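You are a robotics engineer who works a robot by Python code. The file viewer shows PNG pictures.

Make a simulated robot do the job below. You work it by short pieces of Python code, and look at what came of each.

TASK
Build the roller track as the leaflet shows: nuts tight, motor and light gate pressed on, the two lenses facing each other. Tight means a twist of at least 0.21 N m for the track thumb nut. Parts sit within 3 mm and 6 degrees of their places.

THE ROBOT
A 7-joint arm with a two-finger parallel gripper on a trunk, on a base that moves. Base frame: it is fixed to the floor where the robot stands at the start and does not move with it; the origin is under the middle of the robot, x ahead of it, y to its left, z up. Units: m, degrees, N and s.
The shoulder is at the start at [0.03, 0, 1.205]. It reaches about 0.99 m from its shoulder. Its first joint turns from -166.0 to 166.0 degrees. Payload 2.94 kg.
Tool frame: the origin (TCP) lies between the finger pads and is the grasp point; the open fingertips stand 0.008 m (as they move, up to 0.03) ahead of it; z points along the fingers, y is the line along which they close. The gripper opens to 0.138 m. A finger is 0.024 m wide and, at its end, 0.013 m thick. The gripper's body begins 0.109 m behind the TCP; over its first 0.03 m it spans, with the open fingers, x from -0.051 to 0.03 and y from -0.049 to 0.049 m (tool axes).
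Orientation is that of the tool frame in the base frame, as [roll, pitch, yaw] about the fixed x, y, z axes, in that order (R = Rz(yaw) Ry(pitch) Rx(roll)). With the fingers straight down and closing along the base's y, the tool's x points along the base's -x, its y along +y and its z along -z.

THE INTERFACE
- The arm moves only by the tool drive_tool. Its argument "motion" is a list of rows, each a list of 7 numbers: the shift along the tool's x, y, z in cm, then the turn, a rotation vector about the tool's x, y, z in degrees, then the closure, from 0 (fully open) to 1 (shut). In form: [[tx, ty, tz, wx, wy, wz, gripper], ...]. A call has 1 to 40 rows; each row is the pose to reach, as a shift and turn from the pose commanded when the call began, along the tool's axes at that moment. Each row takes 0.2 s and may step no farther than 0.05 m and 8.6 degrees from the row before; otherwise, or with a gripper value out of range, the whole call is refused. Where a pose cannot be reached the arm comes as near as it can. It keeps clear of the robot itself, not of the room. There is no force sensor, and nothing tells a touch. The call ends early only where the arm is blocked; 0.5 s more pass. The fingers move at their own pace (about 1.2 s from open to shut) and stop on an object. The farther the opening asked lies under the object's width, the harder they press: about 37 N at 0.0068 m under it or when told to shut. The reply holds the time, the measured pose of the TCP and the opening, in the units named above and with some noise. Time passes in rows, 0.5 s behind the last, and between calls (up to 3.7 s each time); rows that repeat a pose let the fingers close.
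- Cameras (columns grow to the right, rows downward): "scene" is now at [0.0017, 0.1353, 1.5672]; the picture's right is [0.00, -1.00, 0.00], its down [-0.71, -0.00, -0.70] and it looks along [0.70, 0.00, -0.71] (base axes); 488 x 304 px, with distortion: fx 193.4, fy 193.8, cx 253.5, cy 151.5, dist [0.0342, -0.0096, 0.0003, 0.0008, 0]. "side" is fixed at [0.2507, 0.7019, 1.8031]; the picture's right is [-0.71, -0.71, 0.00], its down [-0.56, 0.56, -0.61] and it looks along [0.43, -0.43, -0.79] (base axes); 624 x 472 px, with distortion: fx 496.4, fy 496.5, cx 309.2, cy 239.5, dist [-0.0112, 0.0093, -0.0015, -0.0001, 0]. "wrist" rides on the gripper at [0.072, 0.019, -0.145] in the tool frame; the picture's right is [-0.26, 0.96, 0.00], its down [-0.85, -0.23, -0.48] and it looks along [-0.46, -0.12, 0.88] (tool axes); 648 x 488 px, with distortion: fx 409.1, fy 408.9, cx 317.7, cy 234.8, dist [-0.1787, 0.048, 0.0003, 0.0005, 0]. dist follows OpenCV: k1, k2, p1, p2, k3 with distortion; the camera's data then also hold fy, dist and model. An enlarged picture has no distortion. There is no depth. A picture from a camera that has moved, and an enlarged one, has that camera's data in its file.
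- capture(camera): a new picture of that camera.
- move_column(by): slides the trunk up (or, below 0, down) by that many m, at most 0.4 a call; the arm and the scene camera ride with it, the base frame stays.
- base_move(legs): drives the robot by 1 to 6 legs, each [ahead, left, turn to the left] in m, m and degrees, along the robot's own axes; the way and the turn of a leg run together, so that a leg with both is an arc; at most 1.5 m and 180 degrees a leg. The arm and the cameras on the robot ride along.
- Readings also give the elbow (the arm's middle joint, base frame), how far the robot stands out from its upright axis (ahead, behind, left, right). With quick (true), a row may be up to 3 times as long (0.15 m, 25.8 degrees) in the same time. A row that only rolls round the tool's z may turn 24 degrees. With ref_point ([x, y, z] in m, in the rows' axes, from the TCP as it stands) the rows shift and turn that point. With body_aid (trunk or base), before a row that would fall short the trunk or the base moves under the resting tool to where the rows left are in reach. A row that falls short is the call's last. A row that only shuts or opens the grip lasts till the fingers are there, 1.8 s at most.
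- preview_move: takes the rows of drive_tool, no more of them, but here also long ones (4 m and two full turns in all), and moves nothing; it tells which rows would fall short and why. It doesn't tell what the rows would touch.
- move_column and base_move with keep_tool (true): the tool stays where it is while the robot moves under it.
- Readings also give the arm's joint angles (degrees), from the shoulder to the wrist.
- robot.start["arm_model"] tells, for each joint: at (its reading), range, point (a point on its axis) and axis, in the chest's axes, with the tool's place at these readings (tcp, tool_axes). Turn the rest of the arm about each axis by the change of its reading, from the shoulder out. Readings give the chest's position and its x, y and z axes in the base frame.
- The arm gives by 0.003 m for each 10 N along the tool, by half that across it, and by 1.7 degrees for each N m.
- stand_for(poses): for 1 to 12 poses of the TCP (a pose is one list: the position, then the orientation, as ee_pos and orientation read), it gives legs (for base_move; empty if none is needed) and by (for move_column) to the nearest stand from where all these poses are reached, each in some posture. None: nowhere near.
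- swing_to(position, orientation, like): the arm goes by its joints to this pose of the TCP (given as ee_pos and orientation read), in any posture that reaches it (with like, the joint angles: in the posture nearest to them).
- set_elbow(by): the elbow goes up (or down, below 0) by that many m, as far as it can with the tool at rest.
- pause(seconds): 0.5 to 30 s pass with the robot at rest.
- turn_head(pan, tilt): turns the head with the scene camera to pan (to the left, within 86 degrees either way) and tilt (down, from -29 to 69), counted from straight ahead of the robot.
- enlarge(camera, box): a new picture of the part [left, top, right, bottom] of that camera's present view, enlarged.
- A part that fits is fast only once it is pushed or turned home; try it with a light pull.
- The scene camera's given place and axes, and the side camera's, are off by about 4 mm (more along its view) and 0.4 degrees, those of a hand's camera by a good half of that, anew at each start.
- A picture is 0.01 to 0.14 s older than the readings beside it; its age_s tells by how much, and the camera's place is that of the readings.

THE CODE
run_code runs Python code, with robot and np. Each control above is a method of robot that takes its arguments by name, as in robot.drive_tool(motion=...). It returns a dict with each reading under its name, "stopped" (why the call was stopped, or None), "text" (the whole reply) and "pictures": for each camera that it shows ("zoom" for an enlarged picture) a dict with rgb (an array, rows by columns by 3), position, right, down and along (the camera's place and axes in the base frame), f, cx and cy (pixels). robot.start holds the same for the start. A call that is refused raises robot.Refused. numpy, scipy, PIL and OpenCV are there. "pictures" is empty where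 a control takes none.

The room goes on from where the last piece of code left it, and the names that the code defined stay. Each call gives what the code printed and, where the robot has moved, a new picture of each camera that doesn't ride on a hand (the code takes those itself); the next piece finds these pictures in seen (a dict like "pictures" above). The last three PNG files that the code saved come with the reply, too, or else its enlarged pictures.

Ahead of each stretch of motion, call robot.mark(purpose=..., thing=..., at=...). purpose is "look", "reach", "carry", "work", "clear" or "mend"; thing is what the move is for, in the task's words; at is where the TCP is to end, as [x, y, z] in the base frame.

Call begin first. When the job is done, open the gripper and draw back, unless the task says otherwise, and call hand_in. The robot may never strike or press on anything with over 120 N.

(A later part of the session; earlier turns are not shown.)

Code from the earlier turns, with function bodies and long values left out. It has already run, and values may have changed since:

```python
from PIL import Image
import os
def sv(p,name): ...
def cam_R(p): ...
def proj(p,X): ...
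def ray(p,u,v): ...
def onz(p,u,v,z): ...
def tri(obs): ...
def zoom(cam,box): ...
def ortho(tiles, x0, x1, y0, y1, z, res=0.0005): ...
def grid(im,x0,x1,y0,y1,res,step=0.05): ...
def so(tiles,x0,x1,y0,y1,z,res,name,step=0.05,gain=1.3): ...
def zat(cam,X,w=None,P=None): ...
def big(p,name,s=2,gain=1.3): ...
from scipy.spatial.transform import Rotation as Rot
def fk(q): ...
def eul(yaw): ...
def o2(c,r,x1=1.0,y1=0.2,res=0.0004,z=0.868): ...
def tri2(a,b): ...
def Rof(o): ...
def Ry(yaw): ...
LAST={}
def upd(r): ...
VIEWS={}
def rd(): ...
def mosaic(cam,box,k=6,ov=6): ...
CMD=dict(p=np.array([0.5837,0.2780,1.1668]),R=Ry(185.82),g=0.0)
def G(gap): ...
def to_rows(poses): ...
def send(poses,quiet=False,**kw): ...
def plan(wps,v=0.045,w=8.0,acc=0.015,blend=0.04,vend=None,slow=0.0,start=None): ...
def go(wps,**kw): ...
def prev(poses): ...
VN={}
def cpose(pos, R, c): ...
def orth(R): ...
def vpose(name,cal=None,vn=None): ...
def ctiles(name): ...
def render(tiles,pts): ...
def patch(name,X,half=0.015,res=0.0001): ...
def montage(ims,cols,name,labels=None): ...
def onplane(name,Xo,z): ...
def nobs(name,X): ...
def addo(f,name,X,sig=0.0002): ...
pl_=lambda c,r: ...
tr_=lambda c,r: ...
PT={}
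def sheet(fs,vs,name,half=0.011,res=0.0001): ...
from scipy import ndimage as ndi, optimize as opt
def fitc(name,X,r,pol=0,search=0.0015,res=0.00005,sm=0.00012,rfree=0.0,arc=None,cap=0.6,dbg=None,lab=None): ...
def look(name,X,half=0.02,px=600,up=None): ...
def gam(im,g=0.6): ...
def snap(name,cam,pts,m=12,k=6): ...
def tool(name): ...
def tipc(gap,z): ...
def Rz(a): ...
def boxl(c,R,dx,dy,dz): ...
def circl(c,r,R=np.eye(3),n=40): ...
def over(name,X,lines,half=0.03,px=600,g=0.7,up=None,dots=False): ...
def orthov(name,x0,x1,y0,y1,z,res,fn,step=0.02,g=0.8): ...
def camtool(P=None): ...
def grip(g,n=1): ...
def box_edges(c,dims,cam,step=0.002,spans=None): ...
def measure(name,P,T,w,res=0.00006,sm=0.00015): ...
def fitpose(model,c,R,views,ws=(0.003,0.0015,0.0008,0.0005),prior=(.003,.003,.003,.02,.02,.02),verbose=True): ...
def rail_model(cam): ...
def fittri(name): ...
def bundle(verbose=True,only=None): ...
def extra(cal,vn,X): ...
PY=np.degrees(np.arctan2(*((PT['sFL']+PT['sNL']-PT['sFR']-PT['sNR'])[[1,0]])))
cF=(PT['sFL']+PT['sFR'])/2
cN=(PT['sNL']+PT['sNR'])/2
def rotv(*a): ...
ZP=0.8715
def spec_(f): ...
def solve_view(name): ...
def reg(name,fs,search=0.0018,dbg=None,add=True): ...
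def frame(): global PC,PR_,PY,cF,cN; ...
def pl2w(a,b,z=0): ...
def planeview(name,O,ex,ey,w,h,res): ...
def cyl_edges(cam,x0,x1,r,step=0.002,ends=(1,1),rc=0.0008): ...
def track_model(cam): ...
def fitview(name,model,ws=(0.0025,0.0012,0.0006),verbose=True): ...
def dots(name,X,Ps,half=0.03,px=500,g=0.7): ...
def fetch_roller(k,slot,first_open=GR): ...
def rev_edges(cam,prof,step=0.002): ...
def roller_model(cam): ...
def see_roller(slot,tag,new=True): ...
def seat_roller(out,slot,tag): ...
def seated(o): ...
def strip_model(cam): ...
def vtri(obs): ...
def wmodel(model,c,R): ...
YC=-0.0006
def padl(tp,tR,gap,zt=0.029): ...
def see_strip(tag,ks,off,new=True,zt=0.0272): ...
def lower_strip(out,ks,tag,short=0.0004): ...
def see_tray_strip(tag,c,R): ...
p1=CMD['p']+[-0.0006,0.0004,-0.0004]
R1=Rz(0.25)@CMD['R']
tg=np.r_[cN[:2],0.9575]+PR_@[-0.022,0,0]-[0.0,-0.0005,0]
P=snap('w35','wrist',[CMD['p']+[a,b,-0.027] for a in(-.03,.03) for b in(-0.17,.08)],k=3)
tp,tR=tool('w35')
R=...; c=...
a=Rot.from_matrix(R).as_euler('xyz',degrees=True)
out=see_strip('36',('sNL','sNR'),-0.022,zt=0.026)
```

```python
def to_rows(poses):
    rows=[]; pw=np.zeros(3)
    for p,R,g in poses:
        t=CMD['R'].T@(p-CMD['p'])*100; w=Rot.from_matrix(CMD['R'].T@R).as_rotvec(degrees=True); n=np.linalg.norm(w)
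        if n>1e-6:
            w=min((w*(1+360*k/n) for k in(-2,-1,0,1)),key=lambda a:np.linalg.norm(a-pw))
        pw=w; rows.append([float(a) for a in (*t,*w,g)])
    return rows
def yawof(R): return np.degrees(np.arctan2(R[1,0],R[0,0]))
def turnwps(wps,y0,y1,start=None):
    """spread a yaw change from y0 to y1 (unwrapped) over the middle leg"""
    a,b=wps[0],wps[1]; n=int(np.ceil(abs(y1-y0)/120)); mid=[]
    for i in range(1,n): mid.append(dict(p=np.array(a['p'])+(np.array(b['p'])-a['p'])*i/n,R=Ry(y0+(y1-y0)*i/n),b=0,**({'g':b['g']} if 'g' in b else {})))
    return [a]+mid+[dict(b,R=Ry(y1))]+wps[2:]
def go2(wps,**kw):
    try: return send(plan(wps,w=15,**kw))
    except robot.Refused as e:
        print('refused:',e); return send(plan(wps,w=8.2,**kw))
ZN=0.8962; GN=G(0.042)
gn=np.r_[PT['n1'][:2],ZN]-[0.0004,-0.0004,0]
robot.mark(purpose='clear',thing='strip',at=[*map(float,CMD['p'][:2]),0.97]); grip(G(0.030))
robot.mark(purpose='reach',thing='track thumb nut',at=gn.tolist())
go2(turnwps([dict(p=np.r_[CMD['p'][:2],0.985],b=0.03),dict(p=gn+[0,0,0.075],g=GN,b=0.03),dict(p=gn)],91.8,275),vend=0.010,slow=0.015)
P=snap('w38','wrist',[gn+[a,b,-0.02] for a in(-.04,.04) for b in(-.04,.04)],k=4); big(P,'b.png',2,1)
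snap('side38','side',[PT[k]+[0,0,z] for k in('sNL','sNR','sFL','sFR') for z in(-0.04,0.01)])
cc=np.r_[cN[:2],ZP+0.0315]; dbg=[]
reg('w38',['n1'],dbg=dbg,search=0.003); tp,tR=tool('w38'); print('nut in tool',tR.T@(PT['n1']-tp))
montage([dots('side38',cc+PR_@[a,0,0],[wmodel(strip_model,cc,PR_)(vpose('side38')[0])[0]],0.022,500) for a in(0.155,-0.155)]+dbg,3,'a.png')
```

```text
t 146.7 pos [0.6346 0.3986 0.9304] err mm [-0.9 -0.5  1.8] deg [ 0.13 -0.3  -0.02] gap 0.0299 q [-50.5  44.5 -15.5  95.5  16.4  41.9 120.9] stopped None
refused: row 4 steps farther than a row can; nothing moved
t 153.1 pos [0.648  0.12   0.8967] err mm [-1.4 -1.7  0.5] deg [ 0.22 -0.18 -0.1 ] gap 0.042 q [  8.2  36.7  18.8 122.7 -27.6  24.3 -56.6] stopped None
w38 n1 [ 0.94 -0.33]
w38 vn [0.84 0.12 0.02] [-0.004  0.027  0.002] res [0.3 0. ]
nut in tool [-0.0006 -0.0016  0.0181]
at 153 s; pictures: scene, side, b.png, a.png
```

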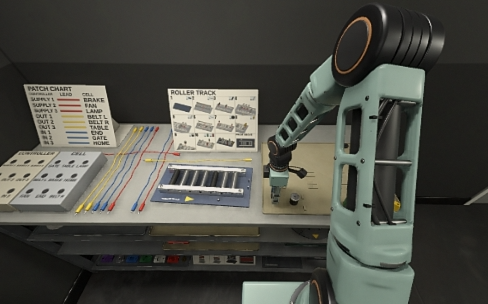

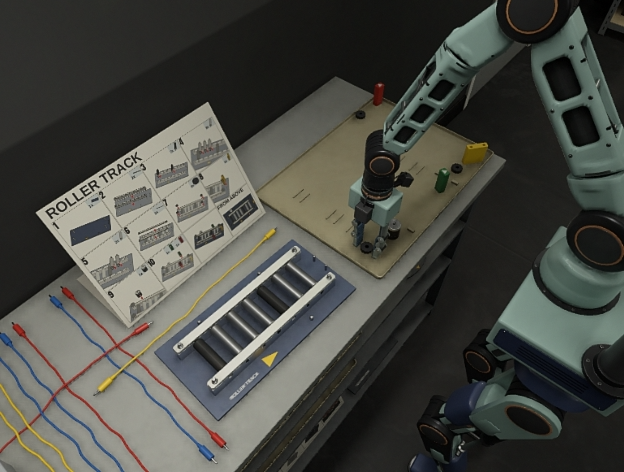

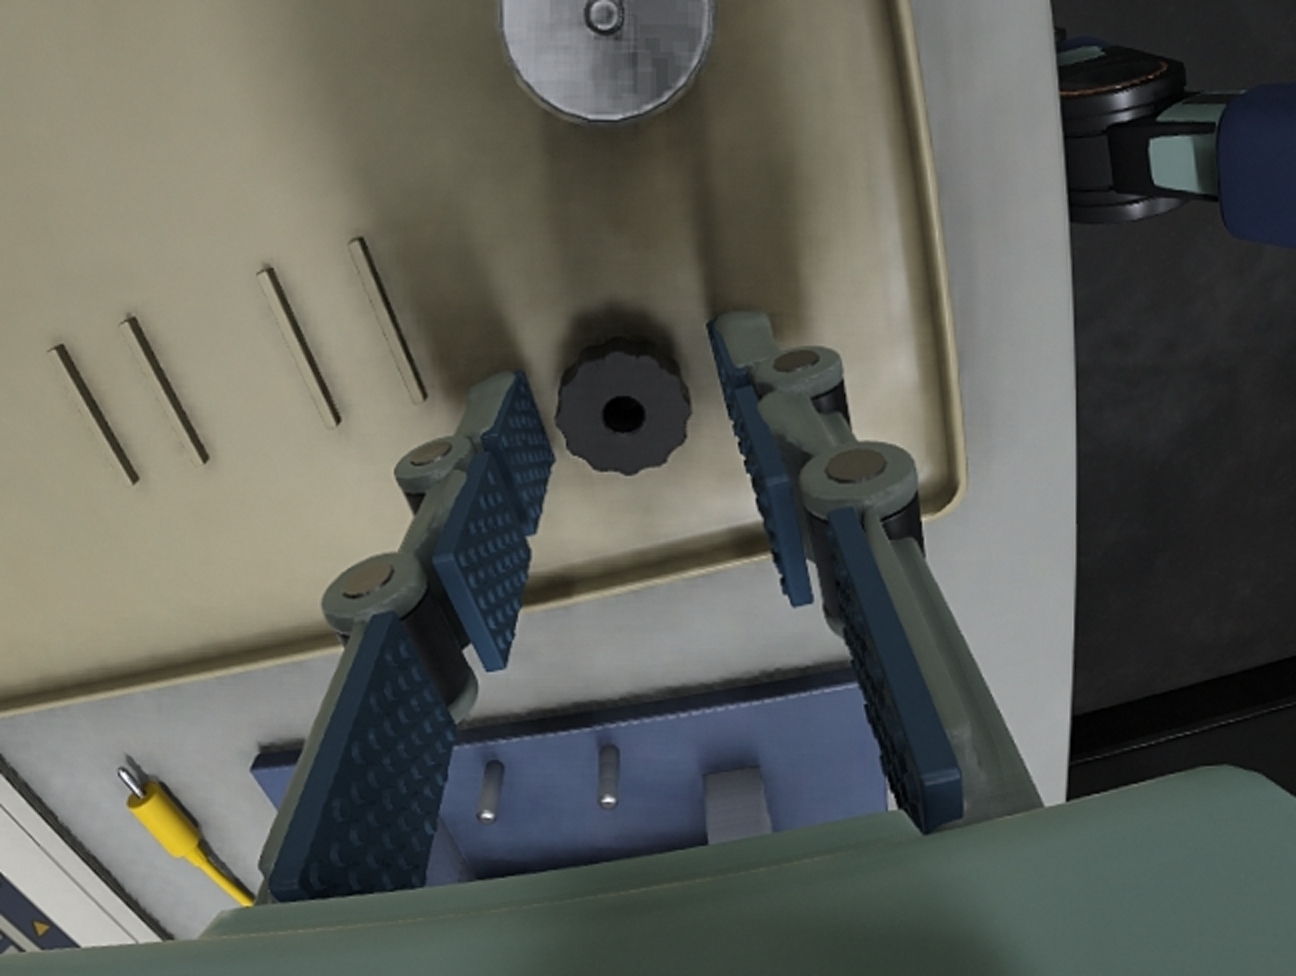

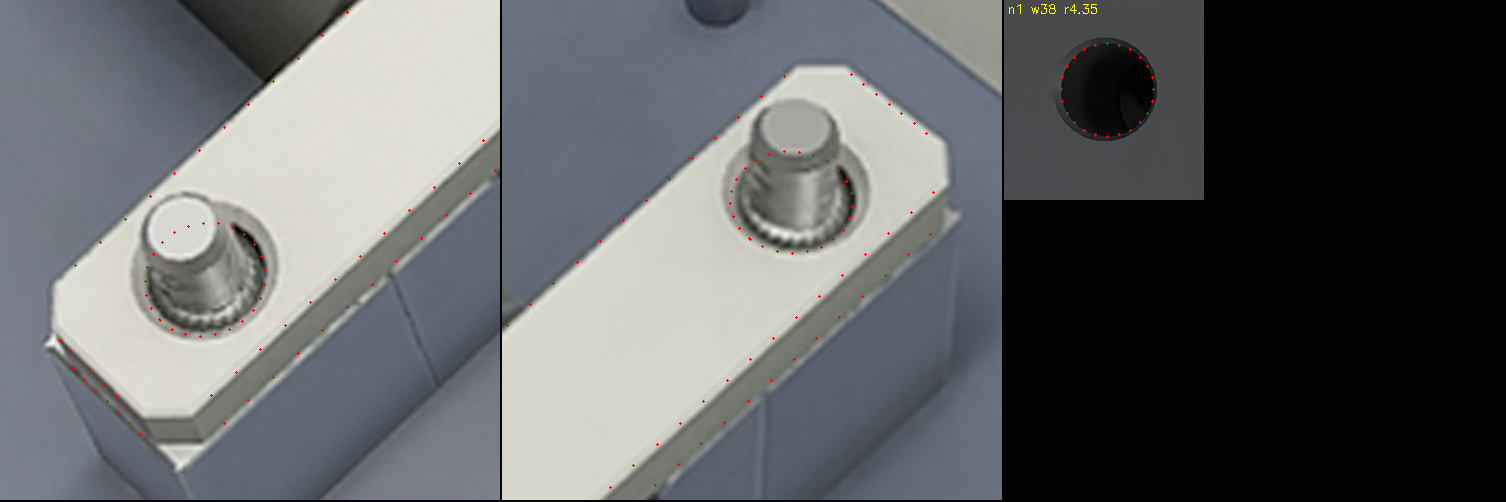

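```python
def go2(wps,**kw): return send(plan(wps,w=8.3,**kw))
VIEWS['w38']['tiles']+=mosaic('wrist',[225,370,320,425],k=6)+mosaic('wrist',[240,0,365,75],k=5)
dbg=[]; reg('w38',['q1','q2'],dbg=dbg,search=0.002); montage(dbg,3,'c.png')
grip(1.0)
def carry_nut(k,y0,y1,z=0.954,bias=(0.0004,-0.0004)):
    tg=np.r_[PT[k][:2]-bias,z]
    robot.mark(purpose='carry',thing='track thumb nut',at=tg.tolist())
    go2(turnwps([dict(p=np.r_[CMD['p'][:2],0.985],b=0.035),dict(p=tg+[0,0,0.03],b=0.025),dict(p=tg)],y0,y1),acc=0.012)
carry_nut('sNL',275,390)
print([l for l in LAST['text'].split('\n') if 'allow' in l])
P=snap('w39','wrist',[CMD['p']+[a,b,-0.04] for a in(-.09,.09) for b in(-.12,.06)],k=4); big(P,'b.png',2,1)
snap('side39','side',[PT['sNL']+[0,0,z] for z in(-0.02,0.04)]); snap('scene39','scene',[PT['sNL']+[0,0,z] for z in(-0.02,0.04)])
montage([over(v,PT['sNL']+[0,0,.008],[],0.03,500) for v in('side39','scene39','w39')],3,'a.png')
```

```text
w38 q1 [-0.22 -0.93]
w38 q2 [ 0.09 -0.88]
w38 vn [ 0.94  0.19 -0.8 ] [-0.033  0.039 -0.039] res [-0.2 -0.4 -0.1  0.2  0.5  0.1]
t 153.9 pos [0.648  0.1199 0.8967] err mm [-1.4 -1.8  0.5] deg [ 0.22 -0.18 -0.1 ] gap 0.029 q [  8.2  36.7  18.8 122.7 -27.6  24.3 -56.6] stopped None
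t 158.3 pos [0.6298 0.5799 0.9539] err mm [ 0.3 -0.3 -0.1] deg [ 0.05 -0.09 -0.2 ] gap 0.029 q [ -32.5   69.5   45.7   52.4  -44.8   72.2 -134.9] stopped None
["joints allow a turn about the tool's z of: [330.0, -40.0]"]
at 158 s; pictures: scene, side, c.png, b.png, a.png
```

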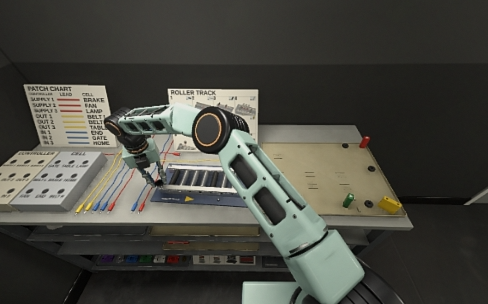

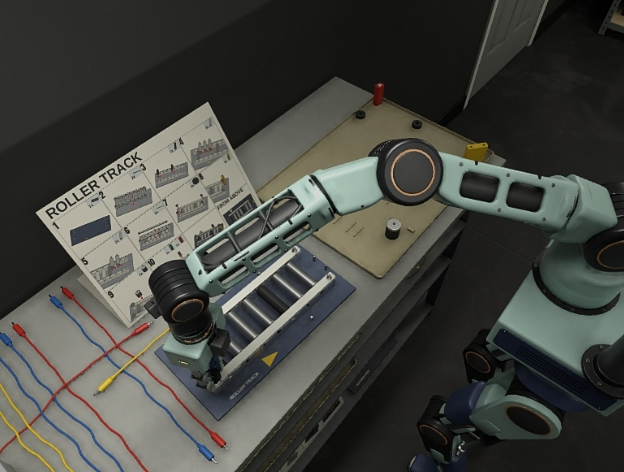

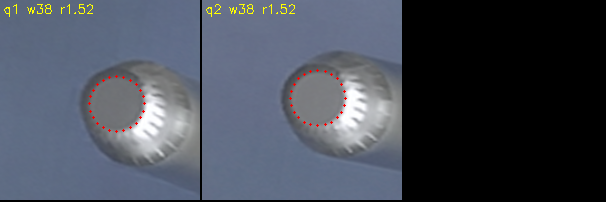

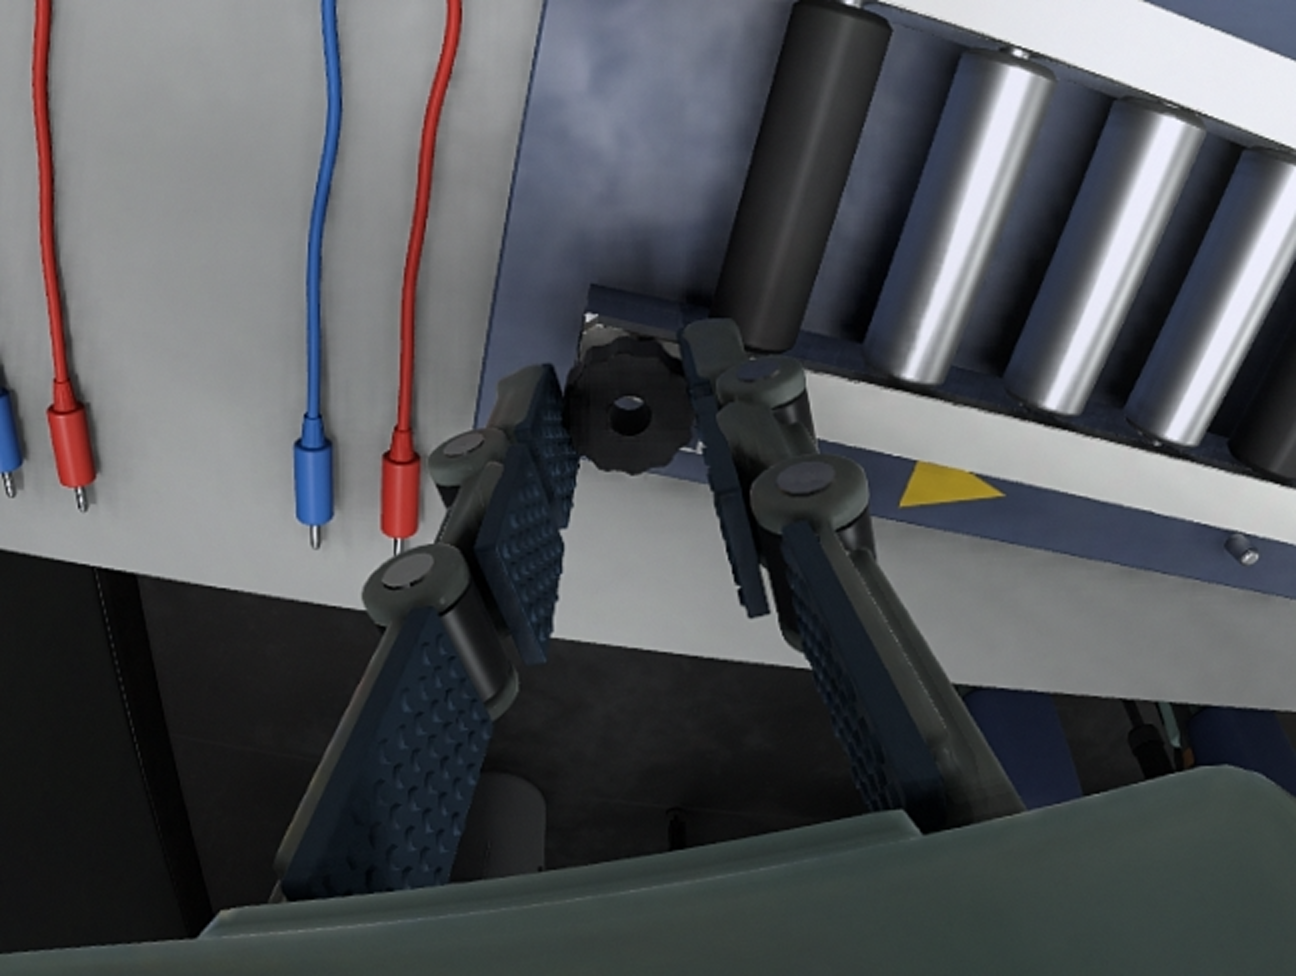

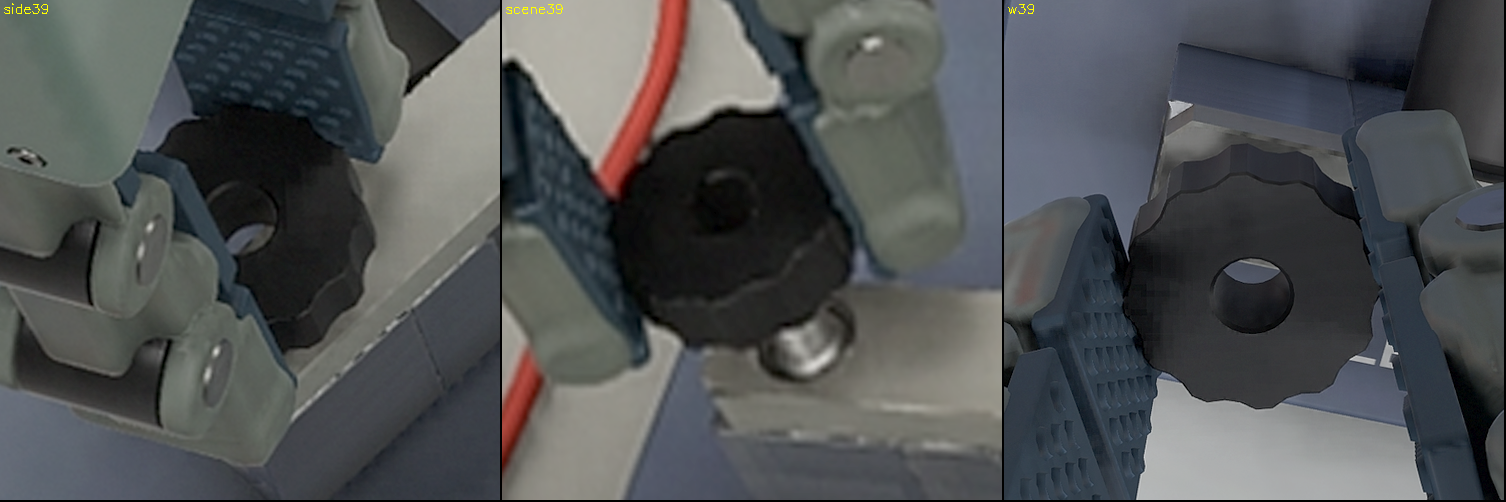

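```python
print(LAST['elbow'])
def ring(r,z,n=36):
    t=np.arange(n)*2*np.pi/n; return np.stack([r*np.cos(t),r*np.sin(t),0*t+z],-1),np.stack([-np.sin(t),np.cos(t),0*t],-1)
# measure the plate's top edges in plate axes
for v in('side0','w1','w5','w8','w36'):
    res=[]
    for ax,s,h in((0,1,.2),(0,-1,.2),(1,1,.1),(1,-1,.1)):
        t=np.linspace(-.09,.09,60) if ax==0 else np.linspace(-.19,.19,120); P=np.zeros((len(t),3)); P[:,ax]=s*h; P[:,1-ax]=t; T=np.tile(np.eye(3)[1-ax],(len(t),1))
        cam=PR_.T@(vpose(v)[0]-PC); N,tt,ok,st=measure(v,P@PR_.T+PC,T@PR_.T,0.0025); Q=np.array([PR_.T@(onplane(v,q,ZP)-PC) for q in (P@PR_.T+PC+N*tt[:,None])])
        ok&=st>0.15; res.append((round(float(np.median(Q[ok,ax]))*1e3,2) if ok.sum()>8 else None,'sil' if s*cam[ax]<h else 'face',int(ok.sum())))
    print(v,res)
cs={}
for nm,cc in(('N',cN),('F',cF)):
    cs[nm]=fitpose(strip_model,np.r_[cc[:2],ZP+0.0315],PR_,['side38'],ws=(0.001,0.0005),prior=(.001,.001,.0003,1e-4,1e-4,.003))
```

```text
[0.5183, 0.2564, 1.3107]
side0 [(200.58, 'face', 60), (-199.21, 'sil', 60), (99.99, 'face', 120), (-99.29, 'sil', 120)]
w1 [(199.08, 'sil', 60), (-199.72, 'sil', 60), (101.91, 'face', 120), (-99.2, 'sil', 90)]
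w5 [(None, 'sil', 0), (-198.76, 'sil', 38), (99.13, 'sil', 82), (-99.62, 'sil', 33)]
w8 [(None, 'sil', 0), (-198.75, 'sil', 36), (99.52, 'sil', 84), (-99.22, 'sil', 24)]
w36 [(None, 'sil', 0), (-199.33, 'sil', 42), (99.02, 'sil', 80), (None, 'sil', 0)]
fit shift mm [-0.23  0.29  0.3 ] deg [-0.   -0.   -0.05] [('side38', 407, 0.11)]
fit shift mm [-0.01 -0.25  0.28] deg [-0.   -0.    0.02] [('side38', 410, 0.08)]
at 158 s; pictures: none, as the robot has not moved
```

```python
FREE={'sNL','sNR','sFL','sFR','pM','pG','pR','q1','q2'}
def full_model(cam):
    c=PR_.T@(cam-PC); Ps=[];Ts=[]
    for ax,s,h in((0,1,.1992),(0,-1,.1992),(1,1,.0993),(1,-1,.0993)):
        if s*c[ax]<h:
            t=np.arange(-.095,.095,.003) if ax==0 else np.arange(-.195,.195,.004); P=np.zeros((len(t),3)); P[:,ax]=s*h; P[:,1-ax]=t
            Ps.append(P@PR_.T+PC); Ts.append(np.tile(PR_[:,1-ax],(len(t),1)))
    V=[PT[k] for k in('t1','t2','t3')]
    for i in range(3):
        a,b=V[i],V[(i+1)%3]; Ps.append(a+(b-a)*np.linspace(.1,.9,12)[:,None]); Ts.append(np.tile((b-a)/np.linalg.norm(b-a),(12,1)))
    for k in FREE:
        P,T=ring(spec_(k)[0],0,20); Ps.append(P+PT[k]); Ts.append(T)
    for cc,R in cs.values():
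        cl=R.T@(cam-cc)
        for s in(-1,1):
            if s*cl[1]<0.009:
                t=np.arange(-.14,.14,.004); Ps.append(np.stack([t,0*t+s*.0088,0*t+.0032],-1)@R.T+cc); Ts.append(np.tile(R[:,0],(len(t),1)))
    for b in(-.052,.052):
        P,T=box_edges([0.0002,b,0.014],[.346,.0178,.0278],c,0.002); k=(np.abs(P[:,0])>.16)&(P[:,2]<0.026); Ps.append(P[k]@PR_.T+PC); Ts.append(T[k]@PR_.T)
    return np.concatenate(Ps),np.concatenate(Ts)
NH=0.013
def nut_model_f(ph):
    def m(cam):
        P,T=ring(0.00495,0,40); t=np.arange(120)*2*np.pi/120; r=0.0141+0.0009*np.abs(np.cos(6*(t-ph)))**2.5
        Q=np.stack([r*np.cos(t),r*np.sin(t),0*t],-1); U=np.roll(Q,-1,0)-np.roll(Q,1,0); U/=np.linalg.norm(U,axis=1,keepdims=True)
        return np.r_[P,P,Q],np.r_[T,T,U]
    return m
def nut_phase(w,C):
    t=np.arange(360)*np.pi/180; rr=np.arange(0.0128,0.0162,0.00005)
    im=render(ctiles(w),C+np.stack([np.cos(t)[:,None]*rr,np.sin(t)[:,None]*rr,np.zeros((360,len(rr)))],-1)).astype(float)
    g=np.linalg.norm(ndi.gaussian_filter1d(np.sqrt(im+5),2,axis=1,order=1),axis=2)**0.5
    sc=[ndi.map_coordinates(g,[np.arange(360),(0.0141+0.0009*np.abs(np.cos(6*(t-np.radians(p))))**2.5-rr[0])/0.00005],order=1).mean() for p in np.arange(0,30,0.25)]
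    return float(np.argmax(sc)*0.25)
def see_nut(tag,k,new=True,zt=0.0176,guess=None,extra_v=True):
    w,sd,sc='w'+tag,'side'+tag,'scene'+tag
    if new:
        P=robot.capture(camera='wrist')['pictures']['wrist']
        VIEWS[w]=dict(cam='wrist',tiles=mosaic('wrist',[0,0,648,430],k=2.5)+mosaic('wrist',[275,165,360,245],k=6),full=P,**rd()); VN.pop(w,None); big(P,'b.png',2,1)
        snap(sd,'side',[PT[k]+[0,0,z] for z in(-0.02,0.03)]); snap(sc,'scene',[PT[k]+[0,0,z] for z in(-0.02,0.03)])
    fitview(w,full_model); tp,tR=tool(w)
    C=tp+tR@[0,YC,zt] if guess is None else np.array(guess,float)
    C,_=fitc(w,C,0.00495,0,search=0.002,cap=0.4); C,rr=fitc(w,C,0.00495,0,search=0.0003,cap=0.4,rfree=0.0001)
    ph=nut_phase(w,C); m=nut_model_f(np.radians(ph))
    c,R=fitpose(m,C,np.eye(3),[w,sd]+([sc] if extra_v else []),ws=(0.0012,0.0008,0.0005),prior=(.002,.002,.002,.005,.005,.02))
    print('rim r %.2f phase %.1f'%(rr*1e3,(ph+yawof(R))%30),'top-stud mm',np.round((c-PT[k])*1e3,2),'in tool',np.round(tR.T@(c-tp)*1e3,2),'tool-cmd',np.round((tp-CMD['p'])*1e3,2),np.round(Rot.from_matrix(tR@CMD['R'].T).as_rotvec(degrees=True),2))
    ims=[dots(v,c,[m(0)[0]@R.T+c,full_model(vpose(v)[0])[0]],h,480,0.45) for v,h in((w,.024),(sd,.024),(sc,.024))]
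    montage(ims,3,'a.png'); return c,(ph+yawof(R))%30,tp,tR
VIEWS['w39']['tiles']=mosaic('wrist',[0,0,648,430],k=2.5)+mosaic('wrist',[275,165,360,245],k=6)
o=see_nut('39','sNL',False)
Image.fromarray(dots('w39',PT['sNL']+[0.02,-0.08,0],[full_model(vpose('w39')[0])[0]],0.16,1000)).save('b.png')
```

```text
w39 n 272 vn [ 0.6  -0.9   0.26] [-0.056  0.044 -0.029] med 0.12
fit shift mm [0.11 0.25 0.42] deg [-0.08 -0.34 -0.72] [('w39', 179, 0.19), ('side39', 177, 0.2), ('scene39', 141, 0.27)]
rim r 4.87 phase 19.5 top-stud mm [-0.25 -0.28 18.6 ] in tool [-0.51 -0.63 17.18] tool-cmd [ 0.92 -0.98 -0.81] [ 0.04  0.05 -0.14]
at 158 s; pictures: a.png, b.png
```

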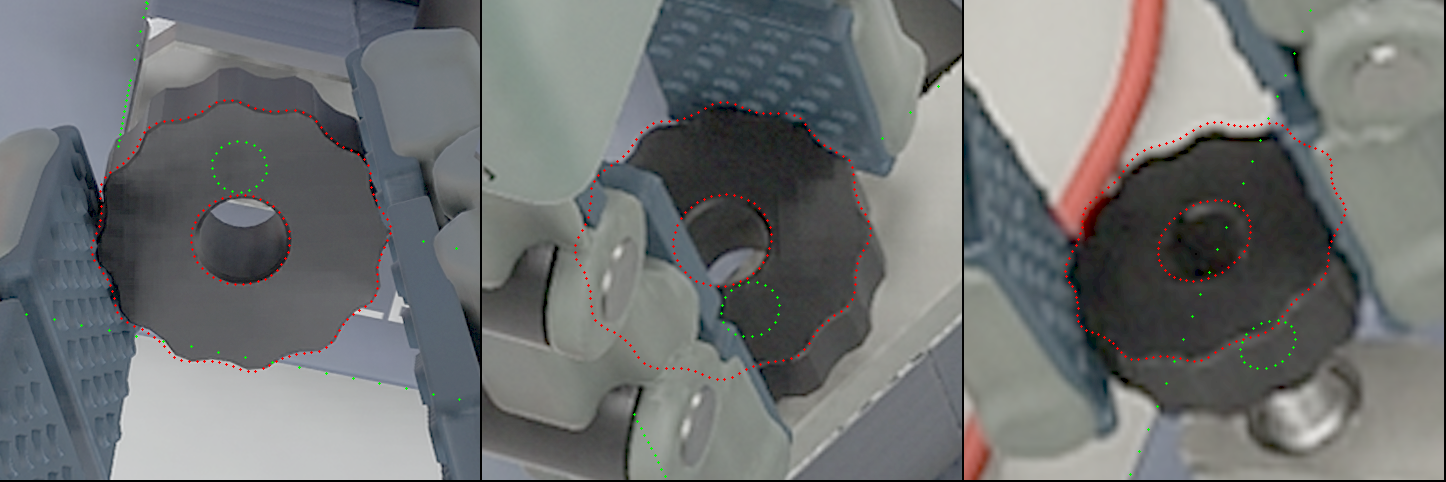

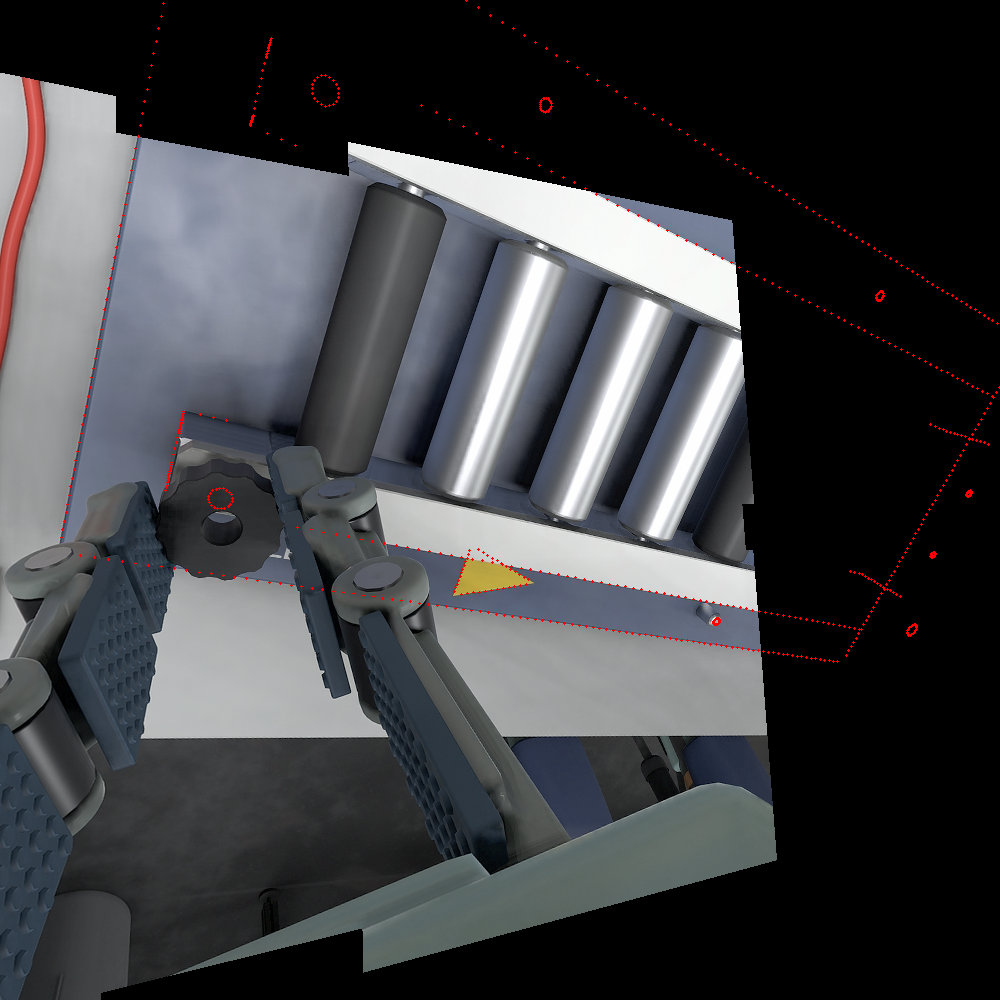

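```python
c,ph,tp,tR=o
def outl(c,ph,dz):
    t=np.arange(240)*2*np.pi/240; r=0.0141+0.0009*np.abs(np.cos(6*(t-np.radians(ph))))**2.5
    return np.stack([r*np.cos(t),r*np.sin(t),0*t-dz],-1)+c
ims=[dots('w39',c,[np.r_[outl(c,ph,0),ring(.0045,-d,60)[0]+c],outl(c,ph,d)],0.02,600,0.4) for d in(0.010,0.012)]
c1=PT['n1']+[0,0,0.0005]; p1_=nut_phase('w1',c1)
ims+=[dots(v,c1,[outl(c1,p1_,0),outl(c1,p1_,0.010),outl(c1,p1_,0.012)],0.022,600,0.5) for v in('w0','w38')]
montage(ims,2,'a.png')
```

```text
at 158 s; pictures: a.png
```

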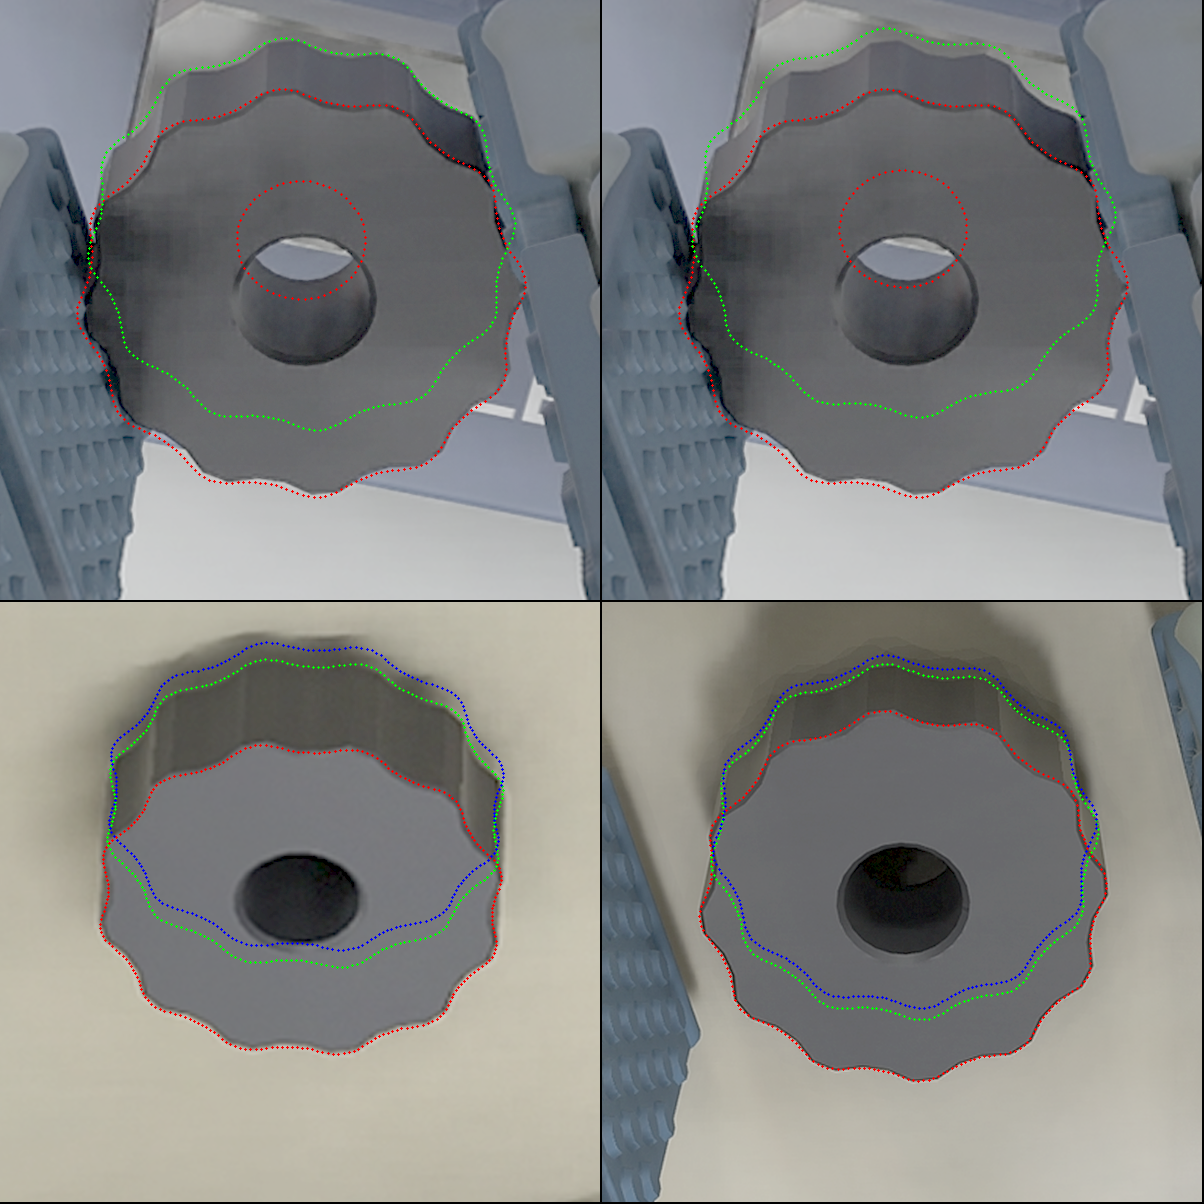

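```python
pe=CMD['p']+[0.0002,0.0003,-0.0096]
robot.mark(purpose='carry',thing='track thumb nut',at=pe.tolist())
go([dict(p=pe)],v=0.003,acc=0.003)
def see_nut2(tag,k,**kw): return see_nut(tag,k,extra_v=False,**kw)
o=see_nut2('40','sNL')
```

```text
t 159.4 pos [0.6299 0.5804 0.9442] err mm [ 0.2 -0.1 -0.2] deg [ 0.05 -0.09 -0.3 ] gap 0.029 q [ -32.5   70.3   45.4   52.3  -45.    71.5 -134.9] stopped None
w40 n 258 vn [1.24 0.8  0.62] [-0.125  0.059 -0.004] med 0.12
fit shift mm [0.04 0.16 0.1 ] deg [ 0.09 -0.46  0.05] [('w40', 184, 0.12), ('side40', 188, 0.21)]
rim r 4.85 phase 19.8 top-stud mm [-0.17 -0.42  9.5 ] in tool [-0.65 -0.59 17.5 ] tool-cmd [ 0.91 -1.31  0.01] [ 0.02  0.07 -0.16]
at 159 s; pictures: scene, side, b.png, a.png
```

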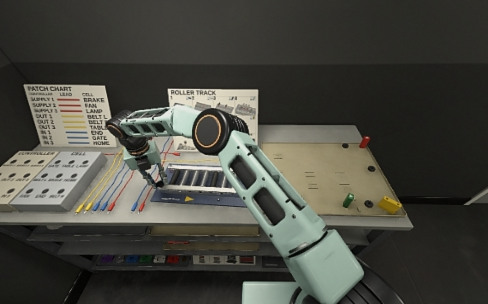

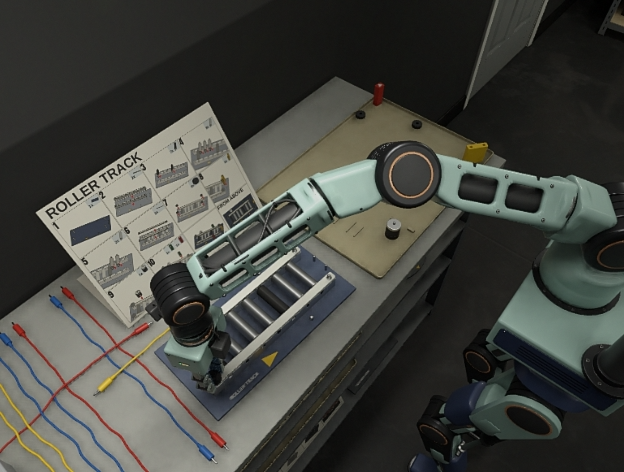

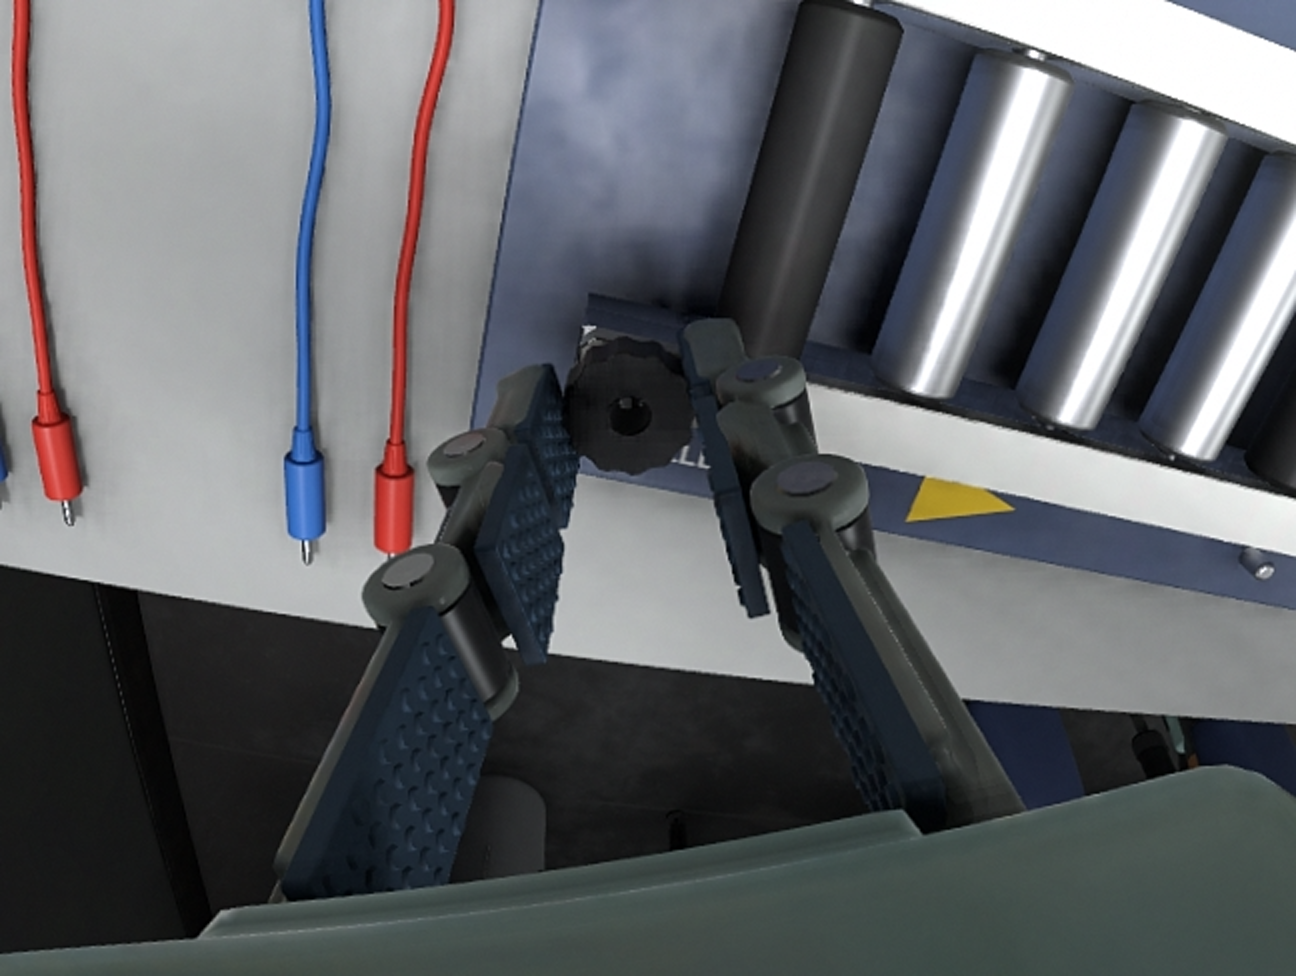

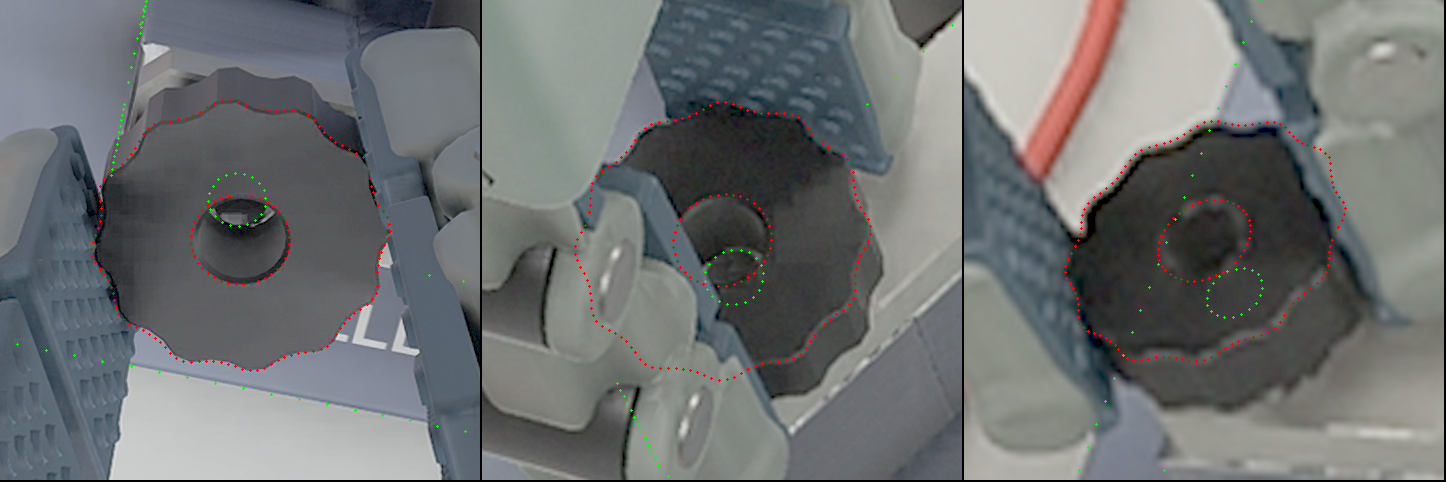

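```python
pe=CMD['p']+[0.0001,0.0002,-0.003]
robot.mark(purpose='carry',thing='track thumb nut',at=pe.tolist())
go([dict(p=pe)],v=0.002,acc=0.003)
o=see_nut2('41','sNL'); os.remove('b.png')
```

```text
t 159.9 pos [0.6304 0.5807 0.9423] err mm [ 0.6 -0.   0.9] deg [ 0.05 -0.09 -0.3 ] gap 0.029 q [ -32.5   70.3   45.4   52.3  -45.    71.4 -134.9] stopped None
w41 n 262 vn [ 0.32 -0.18  1.04] [-0.084  0.01   0.003] med 0.12
fit shift mm [-0.2   0.03 -0.34] deg [ 0.2  -0.55 -0.33] [('w41', 183, 0.11), ('side41', 184, 0.24)]
rim r 4.85 phase 19.4 top-stud mm [-0.03 -0.33  8.5 ] in tool [-0.8  -0.57 17.94] tool-cmd [ 1.07 -1.38  2.45] [ 0.15  0.08 -0.2 ]
at 160 s; pictures: scene, side, a.png
```

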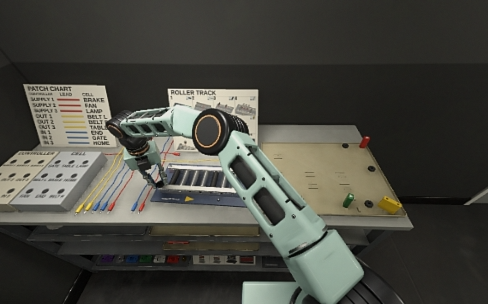

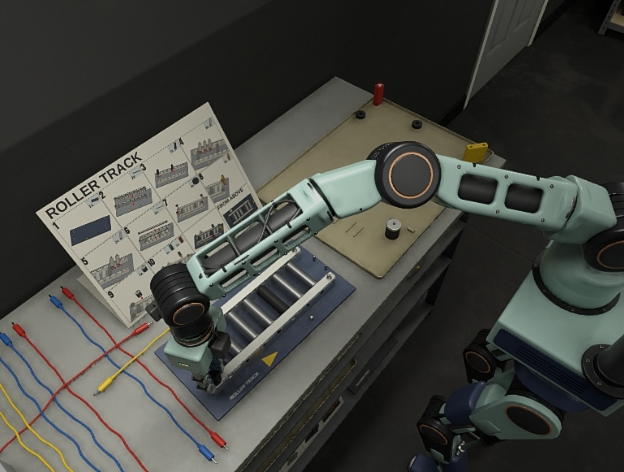

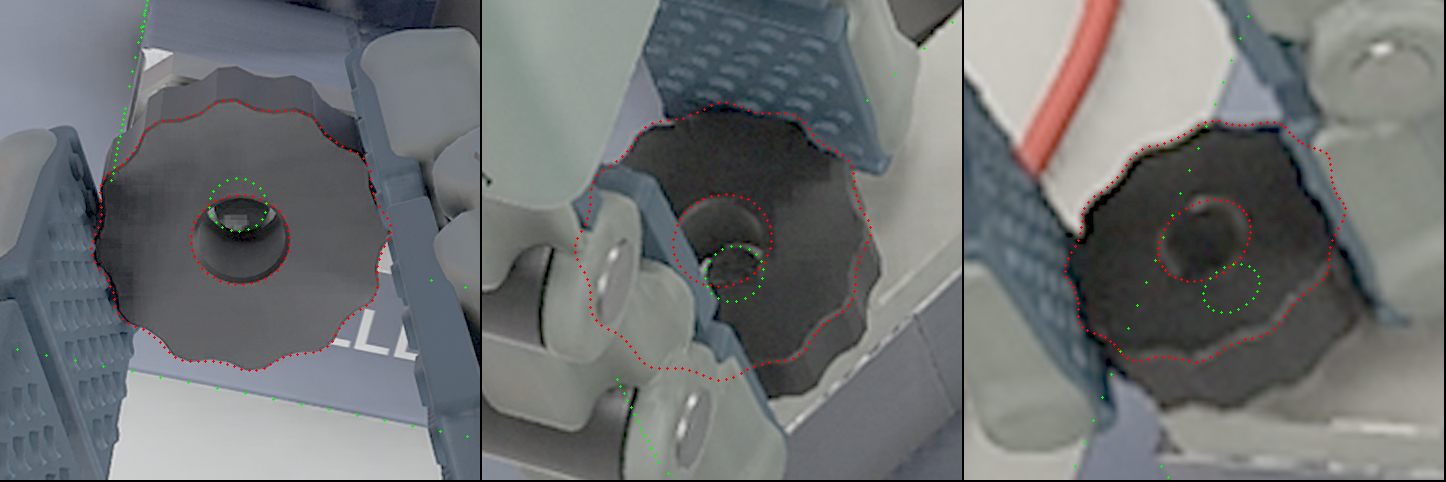

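```python
def roll(deg,step=22,g=None,ease=True):
    n=int(np.ceil(abs(deg)/step))+(1 if ease else 0)
    w=np.ones(n)
    if ease and n>2: w[0]=w[-1]=0.5
    a=np.cumsum(w)/w.sum()*deg; g=CMD['g'] if g is None else g
    return [(CMD['p'].copy(),CMD['R']@Rz(x),g) for x in a]
robot.mark(purpose='work',thing='track thumb nut',at=CMD['p'].tolist())
send(roll(180)); print([l for l in LAST['text'].split('\n') if 'allow' in l],LAST['elbow'])
o=see_nut2('42','sNL')
```

```text
t 162.3 pos [0.6289 0.5788 0.9424] err mm [-0.9 -1.9  1. ] deg [-0.15  0.26 -0.1 ] gap 0.029 q [-43.4  64.5  17.2  51.7 -16.9  66.1  34.1] stopped None
["joints allow a turn about the tool's z of: [150.0, -220.0]"] [0.4723, 0.2857, 1.3266]
w42 n 280 vn [-0.37 -0.41  0.68] [-0.042 -0.003 -0.289] med 0.3
fit shift mm [ 0.24 -0.02 -0.68] deg [-0.15  0.26 -0.14] [('w42', 192, 0.09), ('side42', 183, 0.23)]
rim r 4.87 phase 20.1 top-stud mm [0.35 0.47 7.89] in tool [-0.8  -0.57 18.28] tool-cmd [-0.48 -0.23  2.18] [-0.35  0.17  0.14]
at 162 s; pictures: scene, side, b.png, a.png
```

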